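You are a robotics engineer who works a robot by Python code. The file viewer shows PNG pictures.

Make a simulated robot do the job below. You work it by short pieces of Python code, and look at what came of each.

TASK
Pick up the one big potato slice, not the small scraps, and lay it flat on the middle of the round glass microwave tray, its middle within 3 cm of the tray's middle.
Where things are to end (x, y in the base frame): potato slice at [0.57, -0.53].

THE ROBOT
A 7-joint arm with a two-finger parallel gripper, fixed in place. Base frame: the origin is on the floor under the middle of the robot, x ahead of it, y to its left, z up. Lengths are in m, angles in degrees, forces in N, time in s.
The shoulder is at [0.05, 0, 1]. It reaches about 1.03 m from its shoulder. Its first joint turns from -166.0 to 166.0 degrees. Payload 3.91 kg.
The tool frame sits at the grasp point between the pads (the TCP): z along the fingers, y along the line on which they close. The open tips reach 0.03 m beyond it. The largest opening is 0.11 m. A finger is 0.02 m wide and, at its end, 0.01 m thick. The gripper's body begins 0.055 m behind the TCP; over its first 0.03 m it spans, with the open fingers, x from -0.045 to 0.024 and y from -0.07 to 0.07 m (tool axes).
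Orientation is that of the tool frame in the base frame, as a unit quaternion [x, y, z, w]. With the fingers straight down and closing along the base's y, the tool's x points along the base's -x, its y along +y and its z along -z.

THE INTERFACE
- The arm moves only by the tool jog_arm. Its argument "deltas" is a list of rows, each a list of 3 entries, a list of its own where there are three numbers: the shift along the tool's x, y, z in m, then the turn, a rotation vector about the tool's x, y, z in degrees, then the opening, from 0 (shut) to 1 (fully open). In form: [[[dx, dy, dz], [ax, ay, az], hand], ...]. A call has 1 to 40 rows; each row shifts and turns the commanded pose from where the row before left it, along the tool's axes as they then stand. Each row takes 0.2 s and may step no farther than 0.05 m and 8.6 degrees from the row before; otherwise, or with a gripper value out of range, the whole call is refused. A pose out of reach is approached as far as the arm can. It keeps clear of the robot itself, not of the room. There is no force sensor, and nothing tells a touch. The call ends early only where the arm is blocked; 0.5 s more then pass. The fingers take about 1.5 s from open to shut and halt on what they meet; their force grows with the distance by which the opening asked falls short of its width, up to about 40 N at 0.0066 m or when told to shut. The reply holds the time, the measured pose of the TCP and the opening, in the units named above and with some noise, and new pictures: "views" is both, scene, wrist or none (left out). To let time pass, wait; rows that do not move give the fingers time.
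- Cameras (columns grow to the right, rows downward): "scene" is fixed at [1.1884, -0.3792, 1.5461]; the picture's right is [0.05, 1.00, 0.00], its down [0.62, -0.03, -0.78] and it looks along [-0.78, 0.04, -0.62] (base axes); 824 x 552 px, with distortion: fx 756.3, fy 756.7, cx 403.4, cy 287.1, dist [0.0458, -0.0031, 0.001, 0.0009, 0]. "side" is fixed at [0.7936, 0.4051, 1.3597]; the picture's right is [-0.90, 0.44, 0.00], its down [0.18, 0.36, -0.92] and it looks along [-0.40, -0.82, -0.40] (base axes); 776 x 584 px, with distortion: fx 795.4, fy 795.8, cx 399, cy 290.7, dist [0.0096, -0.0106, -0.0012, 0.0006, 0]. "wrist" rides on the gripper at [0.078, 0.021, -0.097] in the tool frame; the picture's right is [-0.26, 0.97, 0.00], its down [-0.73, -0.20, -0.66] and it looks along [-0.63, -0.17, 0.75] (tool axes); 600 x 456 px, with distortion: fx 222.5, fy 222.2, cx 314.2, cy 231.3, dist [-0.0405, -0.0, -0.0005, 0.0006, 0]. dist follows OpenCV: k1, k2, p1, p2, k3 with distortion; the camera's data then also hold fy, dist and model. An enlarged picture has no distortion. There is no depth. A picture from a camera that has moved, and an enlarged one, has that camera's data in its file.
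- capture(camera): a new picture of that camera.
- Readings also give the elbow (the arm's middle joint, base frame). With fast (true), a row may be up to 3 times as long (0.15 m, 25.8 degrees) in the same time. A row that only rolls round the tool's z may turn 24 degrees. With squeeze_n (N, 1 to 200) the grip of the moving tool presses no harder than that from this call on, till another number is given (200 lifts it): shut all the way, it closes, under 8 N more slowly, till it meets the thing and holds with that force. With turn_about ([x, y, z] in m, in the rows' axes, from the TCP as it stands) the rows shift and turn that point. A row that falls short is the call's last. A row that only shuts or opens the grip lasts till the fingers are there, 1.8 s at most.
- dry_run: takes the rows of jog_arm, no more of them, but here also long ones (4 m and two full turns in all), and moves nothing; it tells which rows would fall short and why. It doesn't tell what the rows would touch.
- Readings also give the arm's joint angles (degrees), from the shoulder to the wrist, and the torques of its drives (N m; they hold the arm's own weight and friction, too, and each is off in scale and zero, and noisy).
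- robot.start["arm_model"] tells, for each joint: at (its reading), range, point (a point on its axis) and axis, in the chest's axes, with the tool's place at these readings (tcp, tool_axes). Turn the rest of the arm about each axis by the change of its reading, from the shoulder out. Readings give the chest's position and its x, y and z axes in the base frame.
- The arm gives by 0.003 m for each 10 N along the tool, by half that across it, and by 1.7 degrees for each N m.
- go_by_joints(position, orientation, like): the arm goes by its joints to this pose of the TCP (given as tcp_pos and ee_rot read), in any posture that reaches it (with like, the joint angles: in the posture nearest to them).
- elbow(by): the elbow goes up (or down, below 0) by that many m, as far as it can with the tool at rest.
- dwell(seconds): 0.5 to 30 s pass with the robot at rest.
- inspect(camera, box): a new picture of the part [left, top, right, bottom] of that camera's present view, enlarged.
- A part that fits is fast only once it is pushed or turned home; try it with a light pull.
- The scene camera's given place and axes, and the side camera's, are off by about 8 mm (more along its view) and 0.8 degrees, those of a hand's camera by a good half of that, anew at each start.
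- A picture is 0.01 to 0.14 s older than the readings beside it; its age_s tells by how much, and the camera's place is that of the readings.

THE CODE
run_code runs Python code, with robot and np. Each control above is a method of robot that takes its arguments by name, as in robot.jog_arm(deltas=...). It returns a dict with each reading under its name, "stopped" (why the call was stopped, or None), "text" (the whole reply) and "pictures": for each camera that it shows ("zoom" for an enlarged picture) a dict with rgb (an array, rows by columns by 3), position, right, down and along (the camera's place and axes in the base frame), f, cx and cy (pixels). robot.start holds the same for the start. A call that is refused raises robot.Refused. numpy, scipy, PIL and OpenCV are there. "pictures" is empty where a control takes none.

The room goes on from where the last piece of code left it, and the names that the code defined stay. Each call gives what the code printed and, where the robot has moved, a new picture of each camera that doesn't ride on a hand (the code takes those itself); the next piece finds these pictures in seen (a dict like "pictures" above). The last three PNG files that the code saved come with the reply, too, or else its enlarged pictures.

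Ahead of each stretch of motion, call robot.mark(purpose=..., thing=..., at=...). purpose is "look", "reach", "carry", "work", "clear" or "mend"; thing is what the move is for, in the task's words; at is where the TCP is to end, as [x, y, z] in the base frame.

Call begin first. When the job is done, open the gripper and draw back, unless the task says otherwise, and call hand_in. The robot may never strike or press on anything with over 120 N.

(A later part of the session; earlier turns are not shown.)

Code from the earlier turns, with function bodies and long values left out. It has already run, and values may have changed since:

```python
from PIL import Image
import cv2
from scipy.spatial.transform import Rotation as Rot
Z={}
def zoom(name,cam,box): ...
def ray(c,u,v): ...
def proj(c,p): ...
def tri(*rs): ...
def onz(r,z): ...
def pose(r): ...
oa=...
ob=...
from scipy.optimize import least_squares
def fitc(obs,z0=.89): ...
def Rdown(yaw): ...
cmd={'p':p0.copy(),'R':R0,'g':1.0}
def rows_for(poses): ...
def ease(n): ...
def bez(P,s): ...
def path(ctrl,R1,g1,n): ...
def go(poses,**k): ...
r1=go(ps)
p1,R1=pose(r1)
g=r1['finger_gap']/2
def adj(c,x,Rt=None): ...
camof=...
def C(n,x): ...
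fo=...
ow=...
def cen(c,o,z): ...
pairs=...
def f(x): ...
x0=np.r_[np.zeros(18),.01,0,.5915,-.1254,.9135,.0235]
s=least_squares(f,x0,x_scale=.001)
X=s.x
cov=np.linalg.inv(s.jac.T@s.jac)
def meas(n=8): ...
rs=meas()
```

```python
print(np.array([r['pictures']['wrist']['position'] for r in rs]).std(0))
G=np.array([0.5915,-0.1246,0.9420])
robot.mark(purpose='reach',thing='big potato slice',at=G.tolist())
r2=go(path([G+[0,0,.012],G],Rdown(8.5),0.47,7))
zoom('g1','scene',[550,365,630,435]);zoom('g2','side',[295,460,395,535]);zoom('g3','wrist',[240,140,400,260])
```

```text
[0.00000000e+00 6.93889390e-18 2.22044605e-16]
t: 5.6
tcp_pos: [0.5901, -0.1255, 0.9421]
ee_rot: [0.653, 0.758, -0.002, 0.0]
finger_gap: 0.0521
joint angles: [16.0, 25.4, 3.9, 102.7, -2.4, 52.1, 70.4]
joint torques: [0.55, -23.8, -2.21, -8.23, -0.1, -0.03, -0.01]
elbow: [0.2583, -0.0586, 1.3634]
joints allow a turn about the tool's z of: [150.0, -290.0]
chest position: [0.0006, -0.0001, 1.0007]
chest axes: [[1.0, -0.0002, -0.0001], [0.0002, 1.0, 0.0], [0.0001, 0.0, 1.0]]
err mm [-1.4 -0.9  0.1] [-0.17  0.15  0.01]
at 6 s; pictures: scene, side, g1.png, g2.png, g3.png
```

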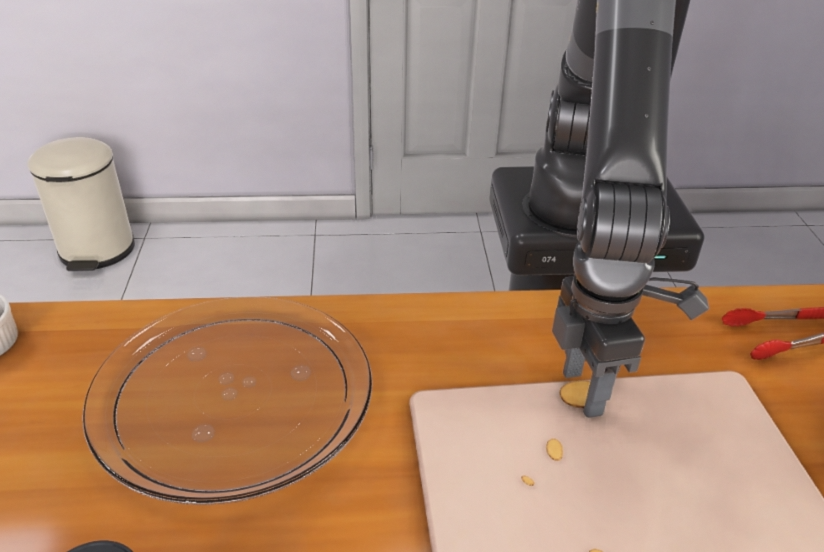

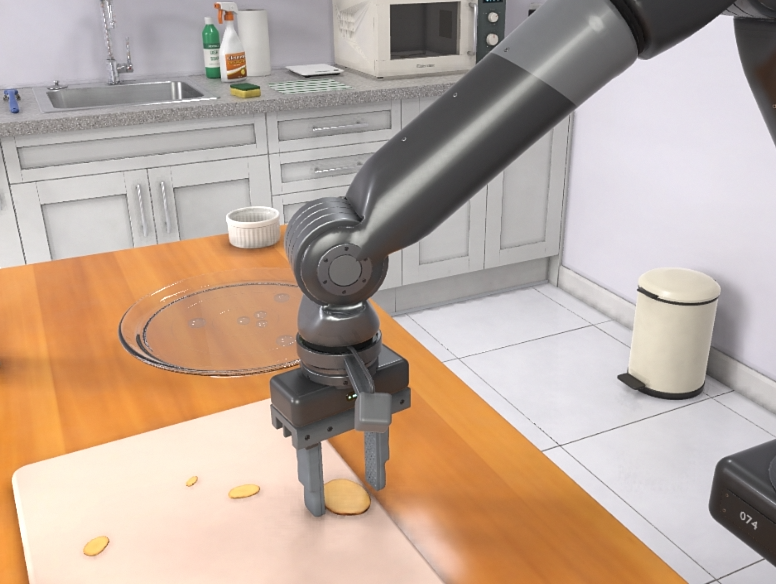

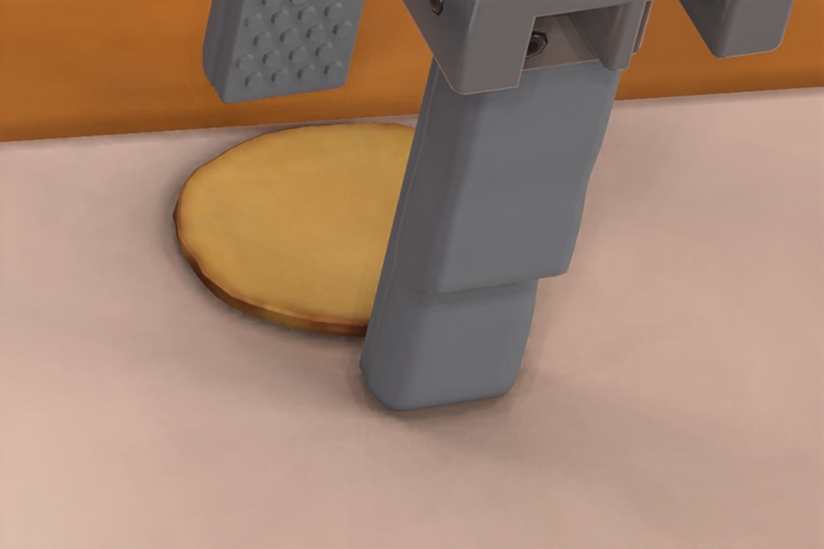

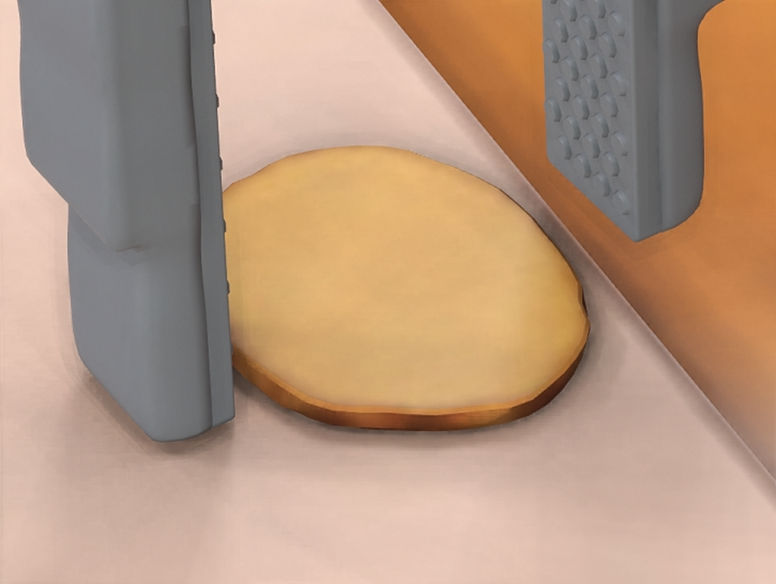

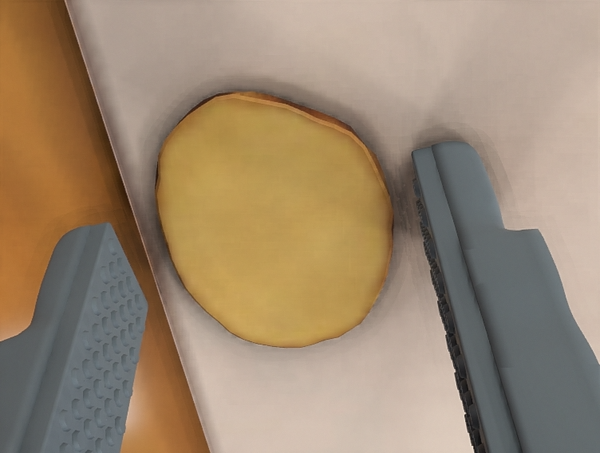

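```python
p2,R2=pose(r2)
cs,cd,cw=adj(Z['g1'],X[:6]),adj(Z['g2'],X[6:12]),adj(Z['g3'],X[12:18],R2)
for nm,sx,sy,rr in (('-x,-y',-1,-1,[ray(cs,224,103),ray(cd,548,158)]),('+x,-y',1,-1,[ray(cs,345,86),ray(cd,637,242)])):
    print(nm,tri(*rr),(p2+R2.apply([sx*X[18],sy*(r2['finger_gap']/2+X[19]),.03])).round(4))
for sx in(-1,1):
  for sy in(-1,1):
    P=p2+R2.apply([sx*X[18],sy*(r2['finger_gap']/2+X[19]),.03]); print(sx,sy,P.round(4),[proj(c,P).round() for c in(cs,cd,cw)])
im=Image.fromarray(Z['g3']['rgb']).resize((1200,906),Image.LANCZOS);im=np.array(im)
for z,col in((.915,(255,0,0)),):
  for n,o in(('a',oa),('b',ob)):
    for q in o:
        u=proj(cw,onz(ray(C(n,X),*q),z))*2;cv2.circle(im,tuple(int(round(t+.5)) for t in u),3,col,-1)
Image.fromarray(im).save('ov.png')
```

```text
-x,-y (array([ 0.5653533 , -0.13852063,  0.91386547]), [np.float64(0.00020545009457022124), np.float64(0.00020545009457029954)]) [ 0.565  -0.1391  0.9122]
+x,-y (array([ 0.56251836, -0.11944092,  0.91387074]), [np.float64(0.00025051336586538606), np.float64(0.00025051336586520495)]) [ 0.5621 -0.12    0.9122]
-1 -1 [ 0.565  -0.1391  0.9122] [array([218., 108.]), array([548., 167.]), array([144., 310.])]
-1 1 [ 0.6179 -0.1312  0.912 ] [array([353., 371.]), array([152., 335.]), array([419., 252.])]
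1 -1 [ 0.5621 -0.12    0.9122] [array([339.,  90.]), array([637., 252.]), array([105., 228.])]
1 1 [ 0.615  -0.1121  0.912 ] [array([479., 353.]), array([236., 427.]), array([402., 160.])]
at 6 s; pictures: ov.png
```

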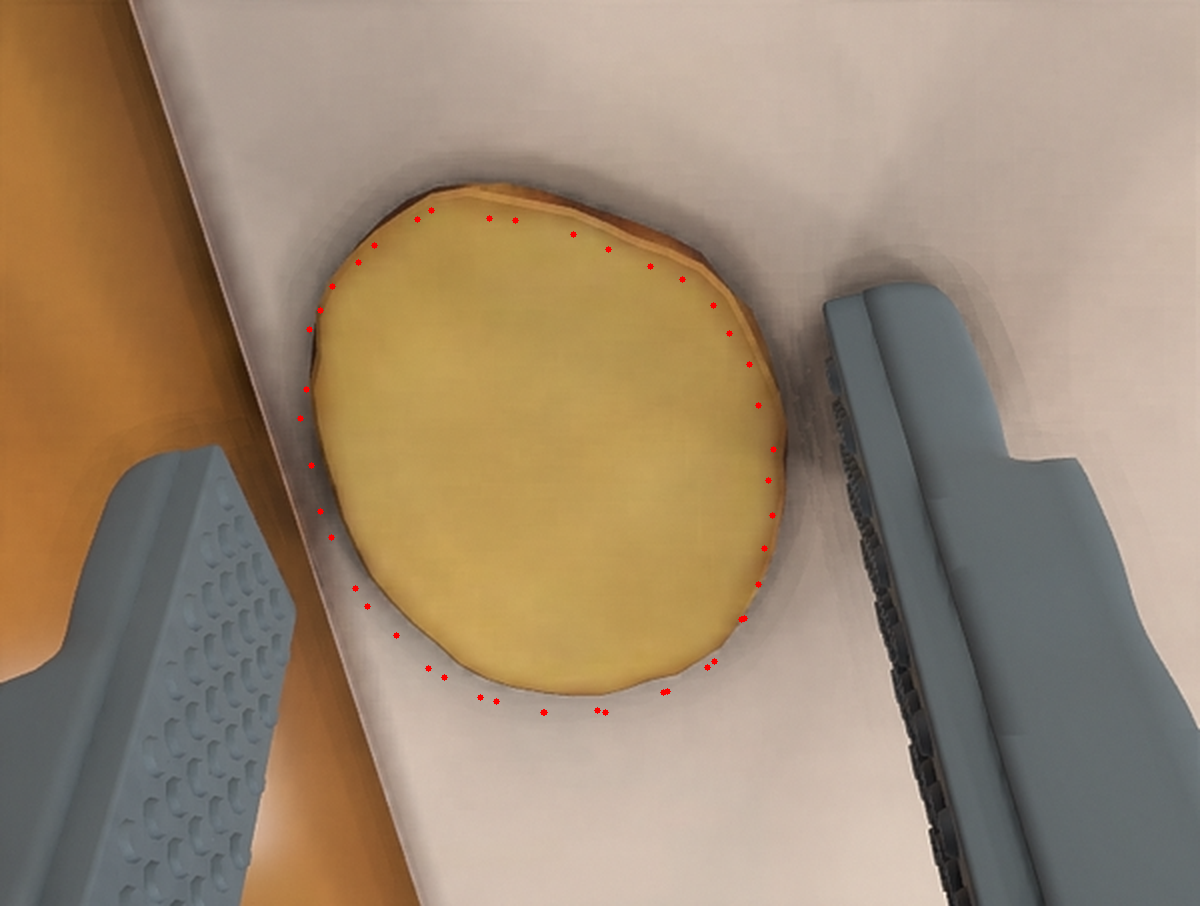

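```python
for n,r in(('w0',robot.start),('h3',r1),('w1',r1),('g3',r2)):
    p,R=pose(r);c=Z[n];print(n,R.inv().apply(c['position']-p).round(4),R.inv().apply(c['right']).round(4),R.inv().apply(c['along']).round(4))
zoom('g4','side',[310,470,395,525]);zoom('g5','scene',[555,368,615,420]);
```

```text
w0 [ 0.0778  0.0214 -0.0984] [-0.257   0.9664 -0.0017] [-0.6338 -0.1672  0.7553]
h3 [ 0.0772  0.0205 -0.0972] [-0.2602  0.9656  0.0026] [-0.6317 -0.1722  0.7558]
w1 [ 0.0772  0.0205 -0.0972] [-0.2602  0.9656  0.0026] [-0.6317 -0.1722  0.7558]
g3 [ 0.0793  0.0215 -0.0981] [-2.568e-01  9.664e-01 -8.000e-04] [-0.6347 -0.1681  0.7542]
at 6 s; pictures: g4.png, g5.png
```

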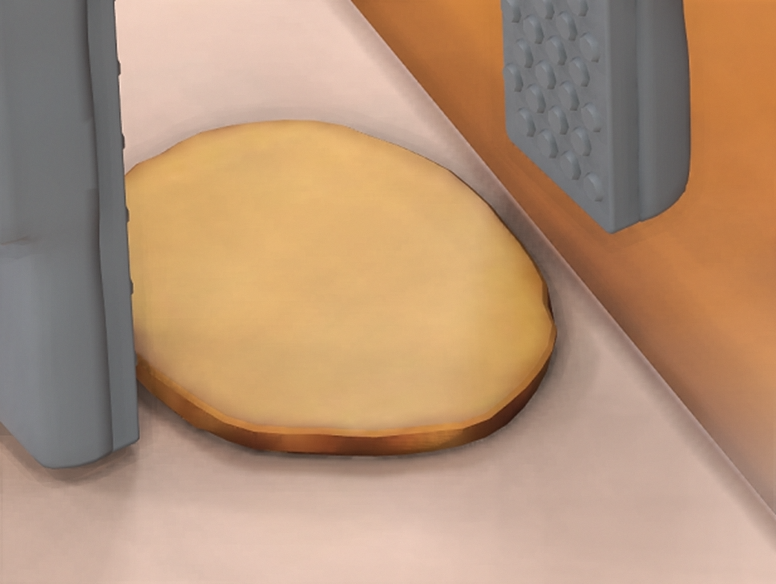

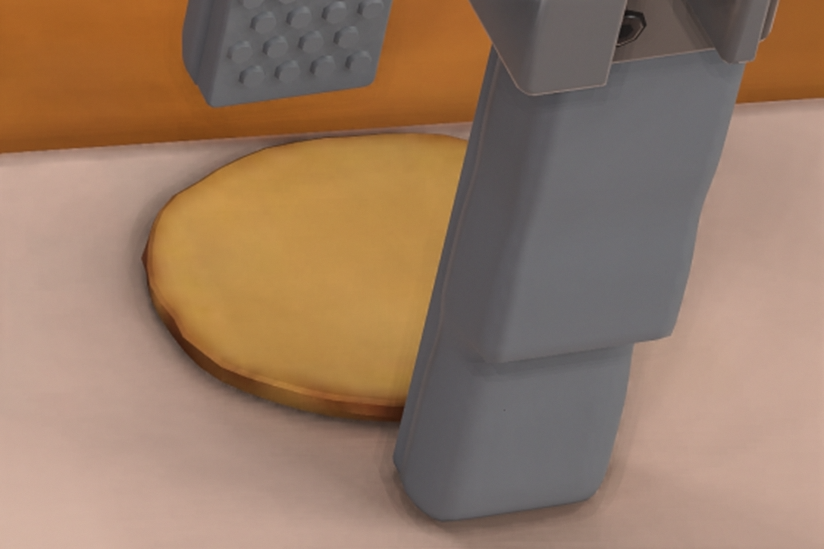

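```python
def camR(c): return Rot.from_matrix(np.c_[c['right'],c['down'],c['along']])
samples=[(Z['w0'],robot.start),(Z['h3'],r1),(Z['g3'],r2)]
Rm=Rot.concatenate([pose(r)[1].inv()*camR(c) for c,r in samples]).mean()
tm=np.mean([(camR(c)*Rm.inv()).inv().apply(c['position']-pose(r)[0]) for c,r in samples],0)
def wpose(c):
    R=camR(c)*Rm.inv();return c['position']-R.apply(tm),R
print(tm)
for c,r in samples:
    p,R=wpose(c);print(p.round(4),r['tcp_pos'],R.apply([0,0,1]).round(4))
W={0:wpose(Z['w0']),1:wpose(Z['h3']),2:wpose(Z['g3'])};gaps={0:.1101,1:.0620,2:.0520}
camof.update(g1=0,g5=0,g2=1,g4=1,g3=2)
def C(n,x): i=camof[n];return adj(Z[n],x[6*i:6*i+6],wpose(Z[n])[1] if i==2 else None)
fo2=[(n,0 if r is robot.start else 1,sx,sy,uv) for n,r,sx,sy,uv in fo]+[('g5',2,-1,-1,(211,108)),('g5',2,1,-1,(373,84)),('g5',2,-1,1,(392,465)),('g4',2,-1,-1,(507,137)),('g4',2,1,-1,(611,233)),('g4',2,1,1,(139,440)),('g3',2,1,-1,(109,222)),('g3',2,-1,-1,(148,305)),('g3',2,1,1,(411,151))]
ow2=[(q[0]/2,q[1]/2) for q in[(470,192),(520,200),(575,216),(640,243),(695,265),(730,305),(765,370),(782,440),(780,510),(755,590),(722,648),(665,678),(600,694),(530,690),(470,672),(405,620),(360,560),(330,480),(315,400),(320,320),(345,260),(385,225),(430,196)]]
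def f(x):
    res=[]
    for i,(st,sr) in enumerate(((.008,.014),(.008,.014),(.004,.008))): res+=list(x[6*i:6*i+3]/st)+list(x[6*i+3:6*i+6]/sr)
    hw,e=x[18:20];res+=[(hw-.01)/.001,e/.001]
    for n,k,sx,sy,uv in fo2:
        p,R=W[k];P=p+R.apply([sx*hw,sy*(gaps[k]/2+e),.03]);c=C(n,x)
        res+=list((proj(c,P)-uv)/c['f']*np.linalg.norm(P-c['position'])/(.0003))
    for n,o in(('a',oa),('b',ob),('h3',ow),('g3',ow2)):
        cc,rr=cen(C(n,x),o,x[22]);res+=list((cc-x[20:22])/.0003)+[(rr-x[23])/.0003]
    for pr in pairs:
        res+=list(np.array(tri(*[ray(C(n,x),*q) for n,q in pr])[1])/.0007)
    return np.array(res)
s=least_squares(f,X,x_scale=.001);X=s.x;cov=np.linalg.inv(s.jac.T@s.jac)
print(X.round(4),np.sqrt(np.diag(cov))[20:].round(5),s.fun.round(1))
for sy in(-1,1):print('tip',(W[2][0]+W[2][1].apply([0,sy*.026,.03])).round(4))
for pr in pairs: print(tri(*[ray(C(n,X),*q) for n,q in pr])[0].round(4))
```

```text
[ 0.07811112  0.02113107 -0.09789672]
[ 0.3317 -0.3931  1.1271] [0.3314, -0.3936, 1.1266] [ 2.0e-04 -2.3e-03 -1.0e+00]
[ 0.5932 -0.1252  0.9721] [0.5941, -0.1244, 0.9729] [ 0.005  -0.0023 -1.    ]
[ 0.5905 -0.1244  0.9424] [0.5901, -0.1255, 0.9421] [-0.002  -0.0044 -1.    ]
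[-4.300e-03  3.000e-04  8.000e-03  1.630e-02 -6.900e-03 -7.400e-03
  1.900e-03  1.480e-02  7.700e-03 -7.200e-03 -7.600e-03  6.500e-03
 -4.000e-04  4.000e-04  2.900e-03 -4.500e-03  8.200e-03 -5.200e-03
  9.700e-03  8.000e-04  5.911e-01 -1.248e-01  9.140e-01  2.310e-02] [0.0002  0.00022 0.00026 0.00016] [-0.5  0.   1.   1.2 -0.5 -0.5  0.2  1.9  1.  -0.5 -0.5  0.5 -0.1  0.1
  0.7 -0.6  1.  -0.6 -0.3  0.8 -0.3 -0.5  1.6 -0.4 -0.8  0.3  0.4  0.1
 -0.8 -0.5 -3.2 -1.  -2.9 -1.2 -1.9 -2.1  1.  -2.2  0.2 -1.6  0.3 -3.
  0.3  0.   0.5 -0.9 -0.2 -0.3  1.3  1.1  1.2  1.4  3.2  0.3 -0.4  2.
 -0.5  3.2 -0.4  2.6  0.3 -0.2  0.   0.2 -0.2  0.2 -0.8 -0.5  0.2 -0.
 -0.2  0.8 -0.6 -1.6 -0.4  1.4  2.2 -0.5  0.4  0.4  0.4  0.4  1.1  1.1
  0.7  0.7  1.1  1.1  0.4  0.6  0.6]
tip [ 0.5647 -0.1284  0.9124]
tip [ 0.6161 -0.1207  0.9123]
[ 0.5022 -0.5788  0.9097]
[ 0.5386 -0.4515  0.9084]
[ 0.6276 -0.5527  0.9099]
[ 0.6694 -0.1747  0.9125]
[ 0.7087 -0.2109  0.9123]
[ 0.7998 -0.1595  0.9122]
at 6 s; pictures: none, as the robot has not moved
```

```python
G2=G+[0.0005,0,-0.0015]
robot.mark(purpose='reach',thing='big potato slice',at=G2.tolist())
r3=go([(G2,cmd['R'],0.41)],squeeze_n=7)
zoom('k1','scene',[555,368,615,420]);zoom('k2','side',[310,470,395,525]);zoom('k3','wrist',[240,140,400,260])
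print(wpose(Z['k3'])[0])
```

```text
t: 6.7
tcp_pos: [0.5916, -0.1241, 0.9412]
ee_rot: [0.652, 0.758, -0.001, 0.0]
finger_gap: 0.045
joint angles: [16.2, 25.5, 4.0, 102.6, -2.1, 52.0, 70.1]
joint torques: [0.82, -21.63, -1.63, -7.54, -0.07, -0.3, -0.07]
elbow: [0.2583, -0.06, 1.3614]
joints allow a turn about the tool's z of: [150.0, -290.0]
chest position: [0.0005, -0.0001, 1.0007]
chest axes: [[1.0, -0.0002, 0.0], [0.0002, 1.0, 0.0], [0.0, 0.0, 1.0]]
err mm [-0.4  0.5  0.7] [-0.09  0.07  0.1 ]
[ 0.59094233 -0.1243325   0.94207613]
at 7 s; pictures: scene, side, k1.png, k2.png, k3.png
```

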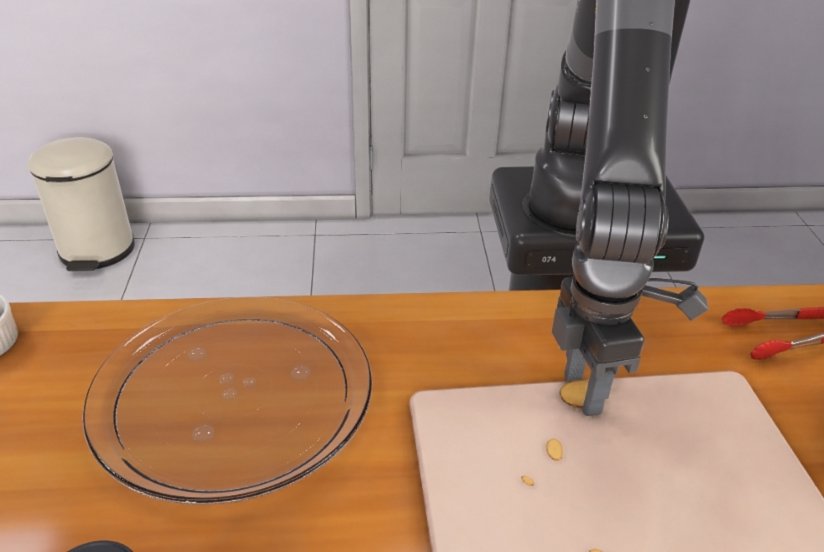

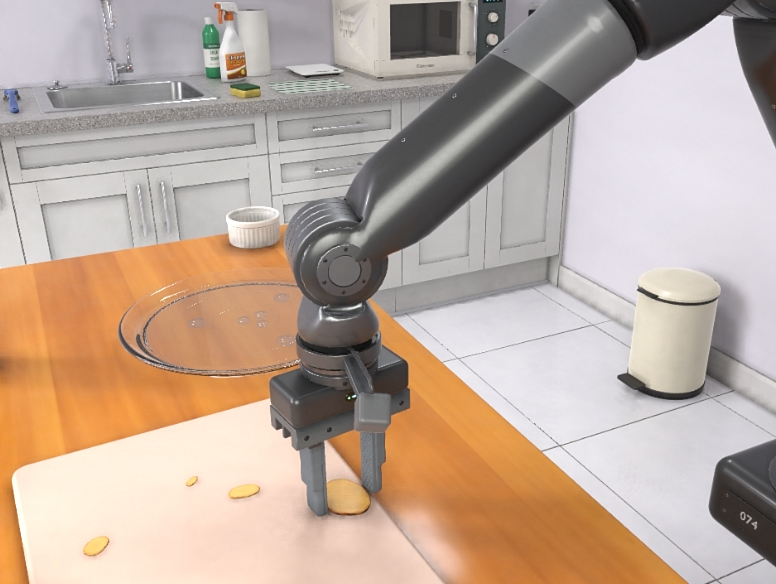

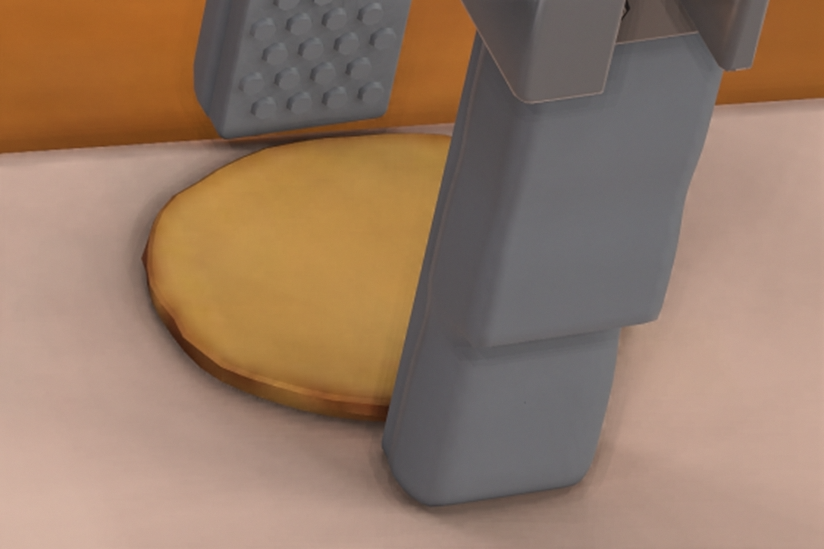

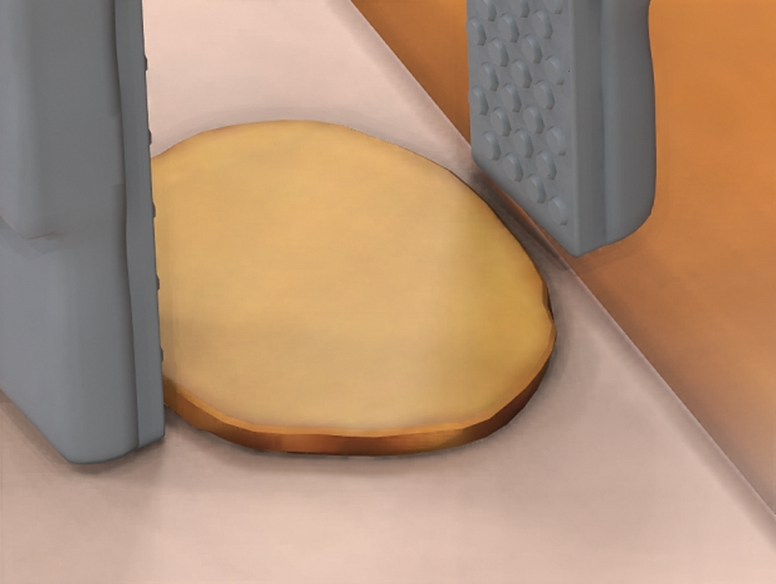

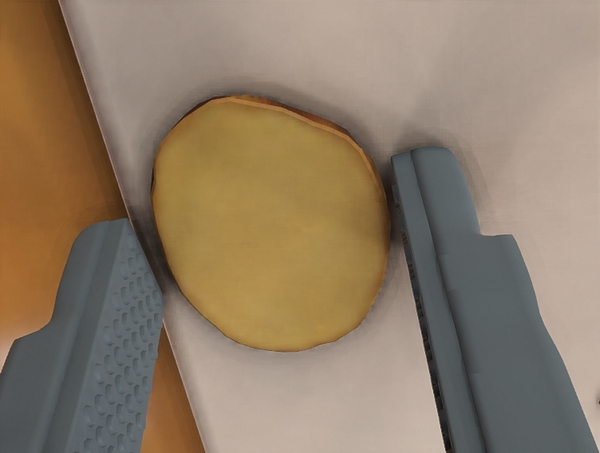

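```python
cs,cd=adj(Z['g5'],X[:6]),adj(Z['g4'],X[6:12])
for a,b in(((211,108),(507,137)),((373,84),(611,233)),((223,139),(473,162)),((386,116),(577,257))):
    print(tri(ray(cs,*a),ray(cd,*b))[0].round(4))
print('slice top',X[22])
```

```text
[ 0.5651 -0.1385  0.9128]
[ 0.5622 -0.1194  0.913 ]
[ 0.569  -0.1378  0.9117]
[ 0.5662 -0.1187  0.912 ]
slice top 0.9139993822310514
at 7 s; pictures: none, as the robot has not moved
```

```python
robot.mark(purpose='reach',thing='big potato slice',at=G2.tolist())
r4=go([(G2,cmd['R'],0.0)],squeeze_n=7)
zoom('k1','scene',[555,368,615,420]);zoom('k2','side',[310,470,395,525]);zoom('k3','wrist',[240,140,400,260])
```

```text
t: 7.7
tcp_pos: [0.5917, -0.1244, 0.9418]
ee_rot: [0.652, 0.758, -0.002, 0.001]
finger_gap: 0.0401
joint angles: [16.0, 25.4, 3.9, 102.6, -2.3, 52.0, 70.4]
joint torques: [0.14, -21.31, -0.96, -7.1, 0.19, -0.15, -0.08]
elbow: [0.2596, -0.0577, 1.362]
joints allow a turn about the tool's z of: [150.0, -290.0]
chest position: [0.0005, -0.0001, 1.0007]
chest axes: [[1.0, -0.0002, 0.0], [0.0002, 1.0, 0.0], [0.0, 0.0, 1.0]]
err mm [-0.3  0.2  1.3] [-0.25  0.06  0.1 ]
at 8 s; pictures: scene, side, k1.png, k2.png, k3.png
```

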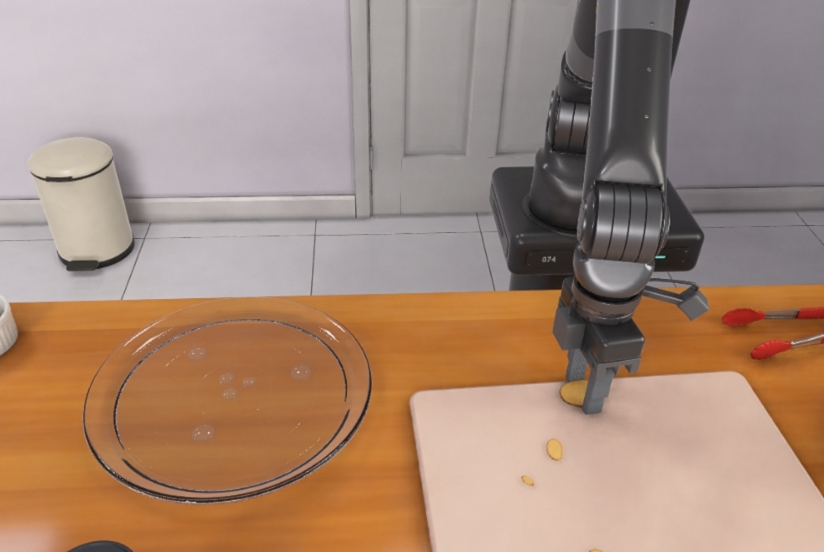

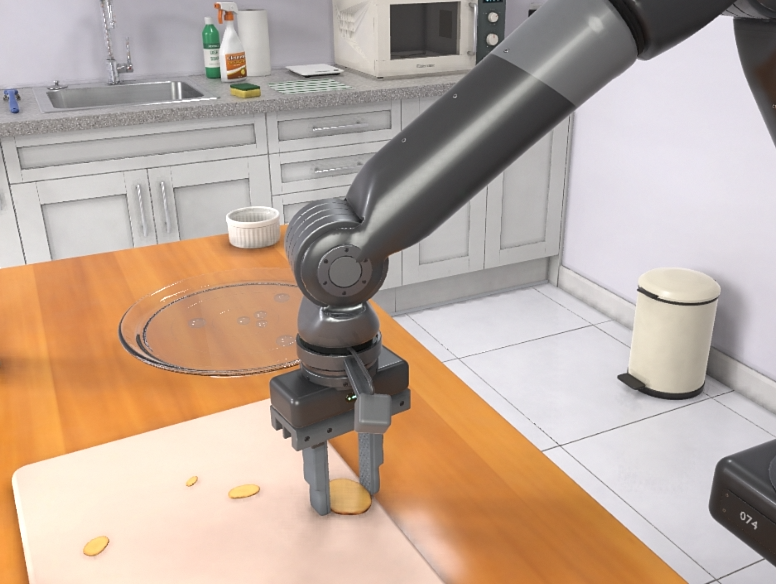

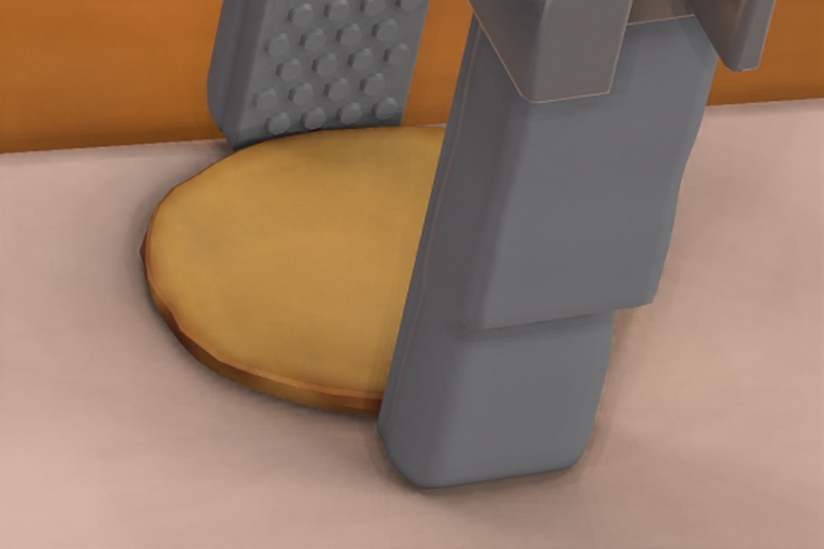

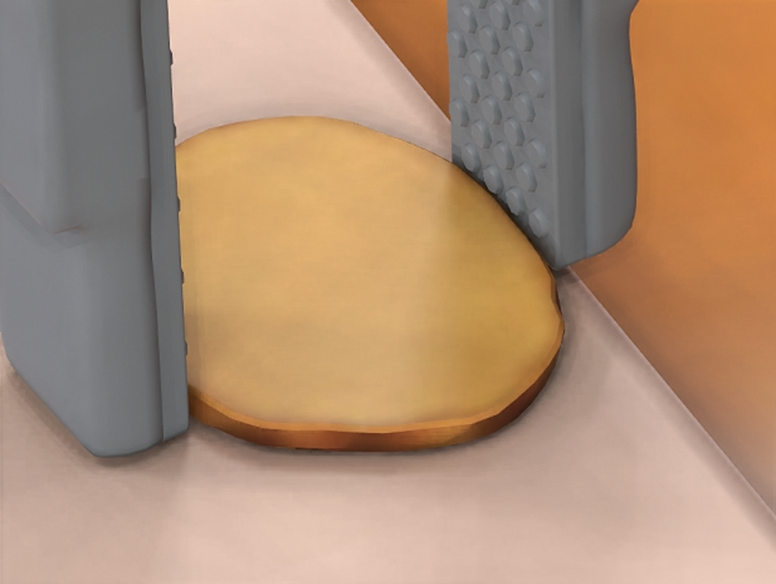

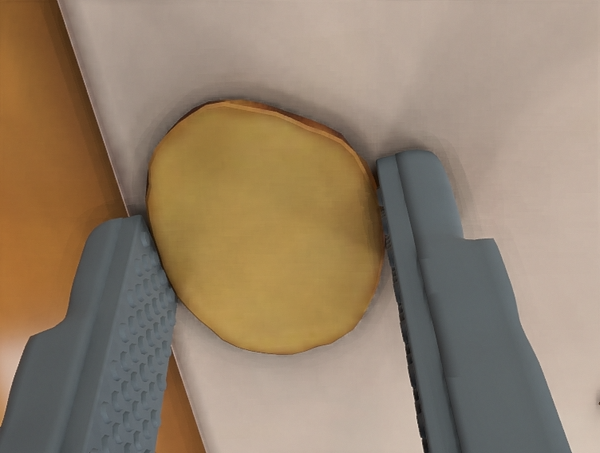

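```python
L=G2+[0,-0.004,0.03]
robot.mark(purpose='carry',thing='big potato slice',at=L.tolist())
r5=go(path([G2+[0,0,.015],L],cmd['R'],0.0,6))
zoom('l1','scene',[540,335,630,425]);zoom('l2','side',[290,440,400,530]);zoom('l3','wrist',[240,140,400,260])
```

```text
t: 9.4
tcp_pos: [0.5908, -0.1284, 0.9714]
ee_rot: [0.652, 0.758, -0.001, 0.0]
finger_gap: 0.04
joint angles: [16.3, 23.6, 3.8, 100.8, -1.9, 55.7, 69.7]
joint torques: [0.85, -22.66, -1.63, -9.36, -0.03, 0.05, -0.05]
elbow: [0.2462, -0.0553, 1.3689]
joints allow a turn about the tool's z of: [150.0, -290.0]
chest position: [0.0006, -0.0001, 1.0007]
chest axes: [[1.0, -0.0002, -0.0001], [0.0002, 1.0, 0.0], [0.0001, 0.0, 1.0]]
err mm [-1.2  0.2  0.9] [-0.09  0.07  0.1 ]
at 9 s; pictures: scene, side, l1.png, l2.png, l3.png
```

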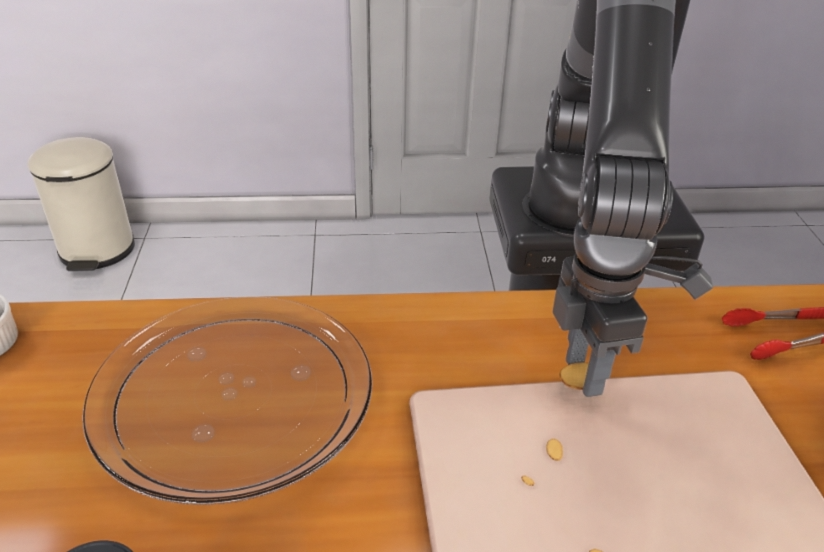

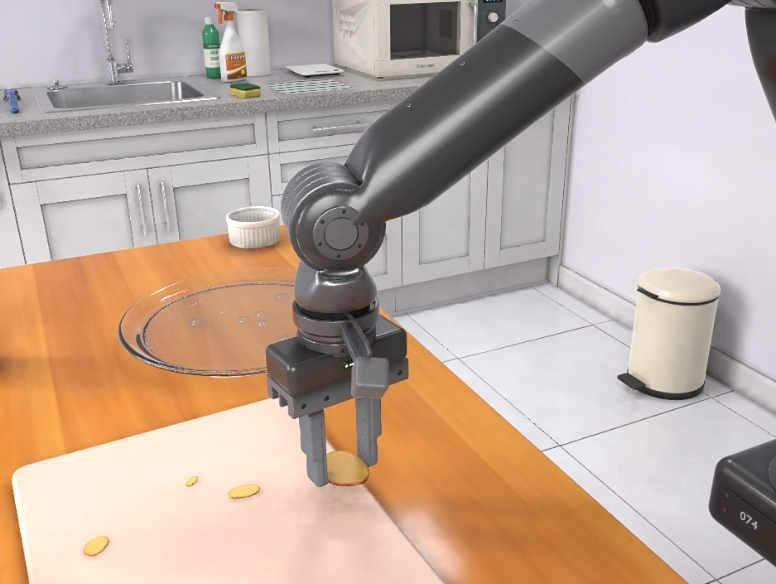

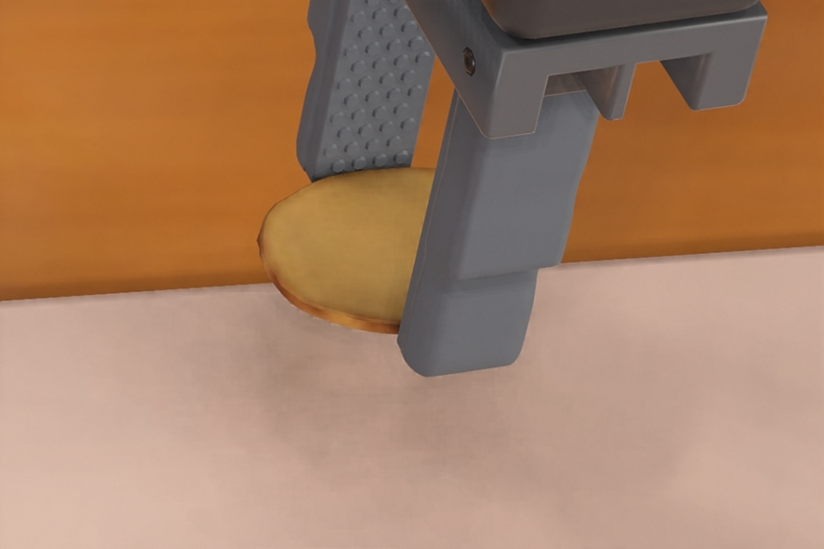

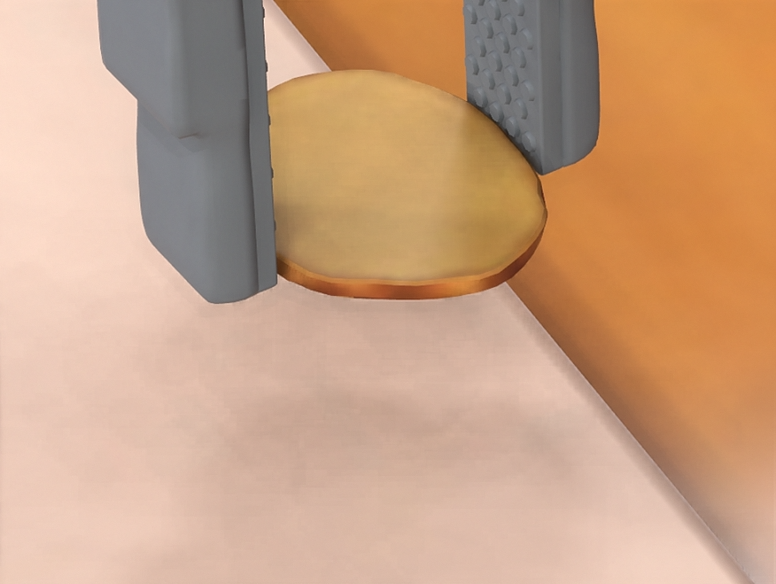

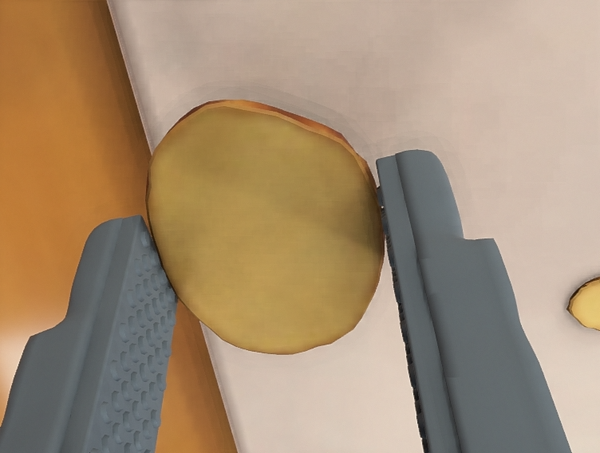

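```python
obs={'ring1':[('t3',[(157,305),(202,214),(245,185),(360,157),(460,181),(485,203),(509,265),(472,343),(432,374),(310,409),(182,365)]),
 ('t4',[(192,310),(240,252),(290,232),(420,209),(540,228),(593,277),(535,347),(457,371),(340,380),(230,355)])],
'ring2':[('t3',[(30,162),(110,102),(390,25),(610,80),(660,123),(715,260),(638,428),(530,507),(3,487)]),
 ('t4',[(52,216),(130,180),(215,155),(470,119),(700,411),(530,472),(330,496),(100,470)])],
'rim':[('t1',[(62,330),(78,255),(130,180),(260,85),(460,40),(600,65),(700,130),(749,245),(715,350),(600,465),(340,534),(200,505),(90,420)]),
 ('t2',[(36,320),(60,265),(150,205),(300,162),(450,147),(600,165),(690,205),(724,265),(690,335),(560,410),(330,447),(150,425),(70,383)])]}
def fitc2(ob_,x_):
    def f(x): return np.concatenate([[np.linalg.norm(onz(ray(C(n,x_),*q),x[2])[:2]-x[:2])-x[3] for q in o] for n,o in ob_])
    r=least_squares(f,[.56,-.53,.91,.05]);return r.x.round(4),round(np.abs(r.fun).max(),4)
for k,v in obs.items():print(k,fitc2(v,X))
T=np.array([0.567,-0.529,0.957])
ps=path([[0.592,-0.16,1.01],[0.567,-0.529,1.04],T],cmd['R'],0.0,18)
print([tuple(p[0].round(3).tolist()) for p in ps]);rw=rows_for(ps);print(max(np.linalg.norm(r[0]) for r in rw))
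d=robot.dry_run(deltas=rw);print(d['text'])
if 'every row is in reach' in d['text'] and max(np.linalg.norm(r[0]) for r in rw)<.05:
    robot.mark(purpose='carry',thing='big potato slice',at=T.tolist())
    r6=go(ps)
    zoom('m1','scene',[170,330,300,430]);zoom('m2','side',[195,265,305,345]);zoom('m3','wrist',[180,70,460,280])
```

```text
ring1 (array([ 0.5672, -0.5273,  0.911 ,  0.0438]), np.float64(0.0015))
ring2 (array([ 0.567 , -0.5274,  0.911 ,  0.0954]), np.float64(0.0023))
rim (array([ 0.5678, -0.5269,  0.92  ,  0.1605]), np.float64(0.0049))
[(0.592, -0.13, 0.972), (0.592, -0.133, 0.975), (0.592, -0.141, 0.979), (0.591, -0.155, 0.985), (0.59, -0.178, 0.991), (0.588, -0.209, 0.998), (0.585, -0.248, 1.003), (0.583, -0.293, 1.007), (0.579, -0.341, 1.01), (0.576, -0.388, 1.009), (0.574, -0.431, 1.006), (0.571, -0.467, 1.001), (0.569, -0.494, 0.993), (0.568, -0.513, 0.983), (0.567, -0.523, 0.974), (0.567, -0.528, 0.965), (0.567, -0.529, 0.959), (0.567, -0.529, 0.957)]
0.047961486244536486
every row is in reach
t: 13.2
tcp_pos: [0.5665, -0.5286, 0.9564]
ee_rot: [0.652, 0.758, -0.002, -0.001]
finger_gap: 0.04
joint angles: [44.8, 49.7, -1.7, 57.4, 1.3, 72.9, 35.2]
joint torques: [0.64, -34.28, -2.09, -9.66, -0.03, -0.14, -0.03]
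elbow: [0.2957, -0.2466, 1.2419]
joints allow a turn about the tool's z of: [150.0, -230.0]
chest position: [0.0006, -0.0002, 1.0007]
chest axes: [[1.0, -0.0002, -0.0001], [0.0002, 1.0, 0.0001], [0.0001, -0.0001, 1.0]]
err mm [-0.5  0.4 -0.6] [-0.1   0.24  0.1 ]
at 13 s; pictures: scene, side, m1.png, m2.png, m3.png
```

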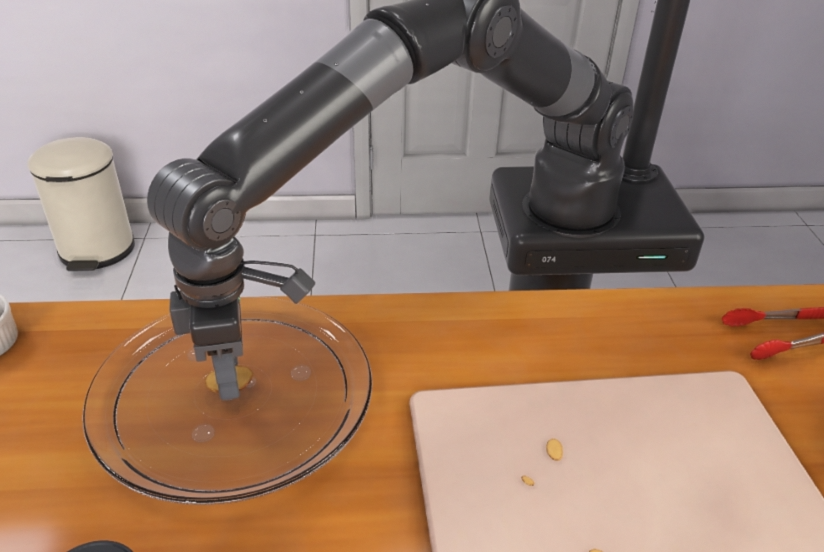

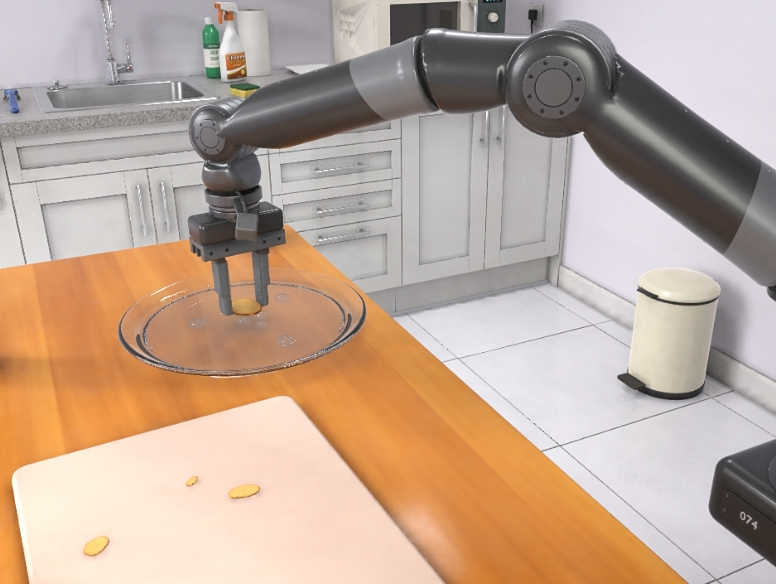

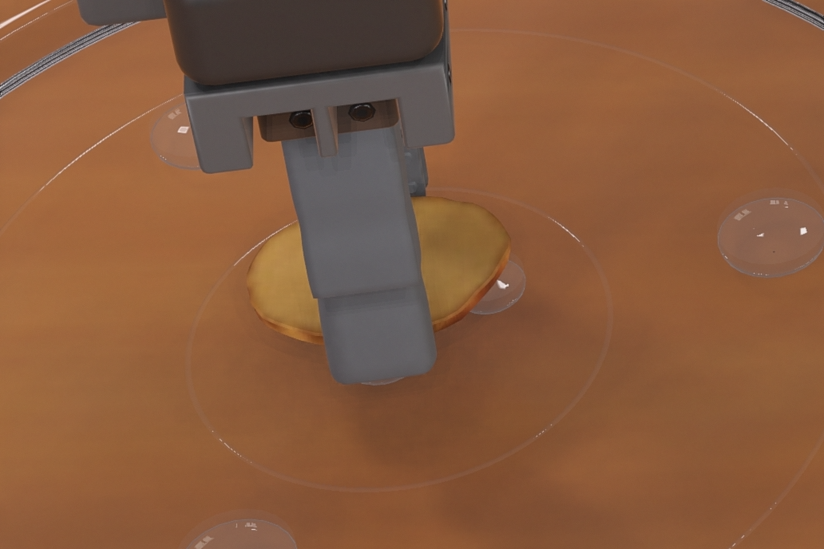

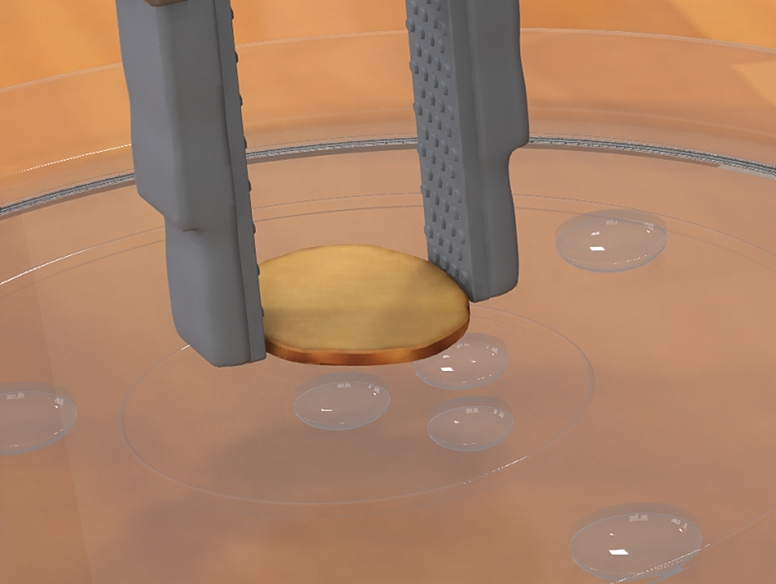

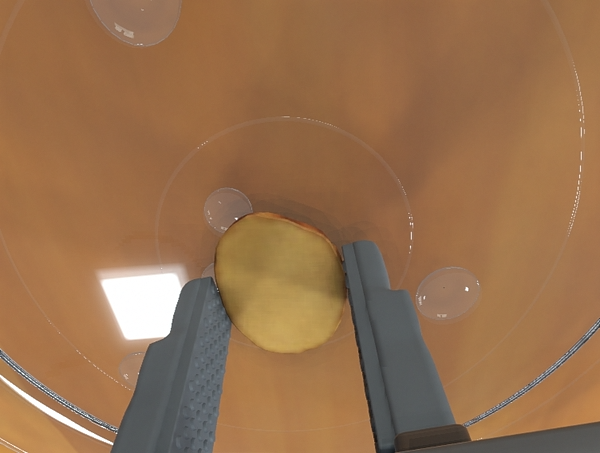

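```python
camof.update(m1=0,m2=1,m3=2)
W[3]=wpose(Z['m3']);print(W[3][0]);gaps[3]=.040
om1=[(247,285),(254,256),(275,236),(298,221),(415,196),(450,199),(485,208),(503,224),(510,245),(497,272),(465,303),(432,324),(320,338),(285,328),(258,308)]
om2=[(259,265),(290,252),(335,245),(380,247),(425,259),(450,276),(467,298),(468,318),(450,336),(415,348),(360,353),(310,352),(266,340)]
for n in('m1','m2'):
    c=C(n,X);p,R=W[3]
    print(n,[(sx,sy,proj(c,p+R.apply([sx*X[18],sy*(.02+X[19]),.03])).round()) for sx in(-1,1) for sy in(-1,1)])
# held slice outline (shape from the start pictures) fitted in both fixed cameras
shape=np.array([onz(ray(C('a',X),*q),X[22]) for q in oa])[:,:2]-X[20:22]
def dpoly(q,P):
    A,B=P,np.roll(P,-1,0);t=np.clip(((q-A)*(B-A)).sum(1)/((B-A)**2).sum(1),0,1);d=np.linalg.norm(A+t[:,None]*(B-A)-q,axis=1).min()
    return d
def fs(x): return [dpoly(onz(ray(C(n,X),*q),x[2])[:2]-x[:2],shape) for n,o in(('m1',om1),('m2',om2)) for q in o]
s1=least_squares(fs,[.567,-.529,.93],x_scale=.001);print('held slice top',s1.x.round(4),np.abs(s1.fun).max())
ringw=[(156,240),(165,188),(200,147),(240,124),(290,117),(335,127),(375,155),(403,195),(412,228),(408,255)]
ringw2=[(540,0),(565,50),(580,100),(582,140),(577,190),(568,235)]
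for k,ww in(('ring1',ringw),('ring2',ringw2)):
    print(k,fitc2(obs[k]+[('m3',ww)],X))
for a,b,c_ in(((455,244),(434,302),(228,210)),((346,365),(254,299),(448,293)),((579,222),(500,349),(135,8))):
    print('drop',tri(ray(C('t1',X),*a),ray(C('t2',X),*b))[0].round(4),tri(ray(C('t1',X),*a),ray(C('t2',X),*b),ray(C('m3',X),*c_)))
```

```text
[ 0.56632991 -0.52863485  0.95547069]
m1 [(-1, -1, array([337., 221.])), (-1, 1, array([342., 364.])), (1, -1, array([430., 209.])), (1, 1, array([438., 350.]))]
m2 [(-1, -1, array([441., 279.])), (-1, 1, array([237., 333.])), (1, -1, array([485., 314.])), (1, 1, array([279., 369.]))]
held slice top [ 0.5664 -0.5296  0.9303] 0.0019838342847359244
ring1 (array([ 0.567 , -0.5269,  0.9111,  0.0438]), np.float64(0.0017))
ring2 (array([ 0.5666, -0.5276,  0.9108,  0.0954]), np.float64(0.0019))
drop [ 0.5517 -0.5112  0.9091] (array([ 0.55132189, -0.51001813,  0.90894265]), [np.float64(0.0012527253352658605), np.float64(0.0008695863338161955), np.float64(0.0018666129505529225)])
drop [ 0.6276 -0.5527  0.9099] (array([ 0.62672841, -0.55178826,  0.90857522]), [np.float64(0.0016843378107561928), np.float64(0.0017663291819414286), np.float64(0.002779020458315142)])
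drop [ 0.5386 -0.4515  0.9084] (array([ 0.53772126, -0.45289126,  0.90760372]), [np.float64(0.001247504279691317), np.float64(0.0006935245384069724), np.float64(0.001253897165179876)])
at 13 s; pictures: none, as the robot has not moved
```

```python
P=np.array([0.568,-0.528,0.9400])
robot.mark(purpose='carry',thing='big potato slice',at=P.tolist())
r7=go(path([P+[0,0,.005],P],cmd['R'],0.0,5))
zoom('n1','scene',[170,340,300,440]);zoom('n2','side',[195,275,305,355]);zoom('n3','wrist',[180,70,460,280])
print(wpose(Z['n3'])[0])
```

```text
t: 14.3
tcp_pos: [0.5673, -0.5278, 0.9403]
ee_rot: [0.652, 0.758, -0.001, 0.0]
finger_gap: 0.0402
joint angles: [44.6, 50.2, -1.8, 58.8, 1.4, 71.0, 35.2]
joint torques: [1.75, -33.62, -2.11, -9.24, -0.07, -0.07, -0.02]
elbow: [0.2962, -0.2478, 1.2387]
joints allow a turn about the tool's z of: [150.0, -230.0]
chest position: [0.0006, -0.0001, 1.0007]
chest axes: [[1.0, -0.0002, -0.0001], [0.0002, 1.0, 0.0], [0.0001, 0.0, 1.0]]
err mm [-0.7  0.2  0.3] [-0.09  0.07  0.1 ]
[ 0.56663076 -0.52767699  0.93989567]
at 14 s; pictures: scene, side, n1.png, n2.png, n3.png
```

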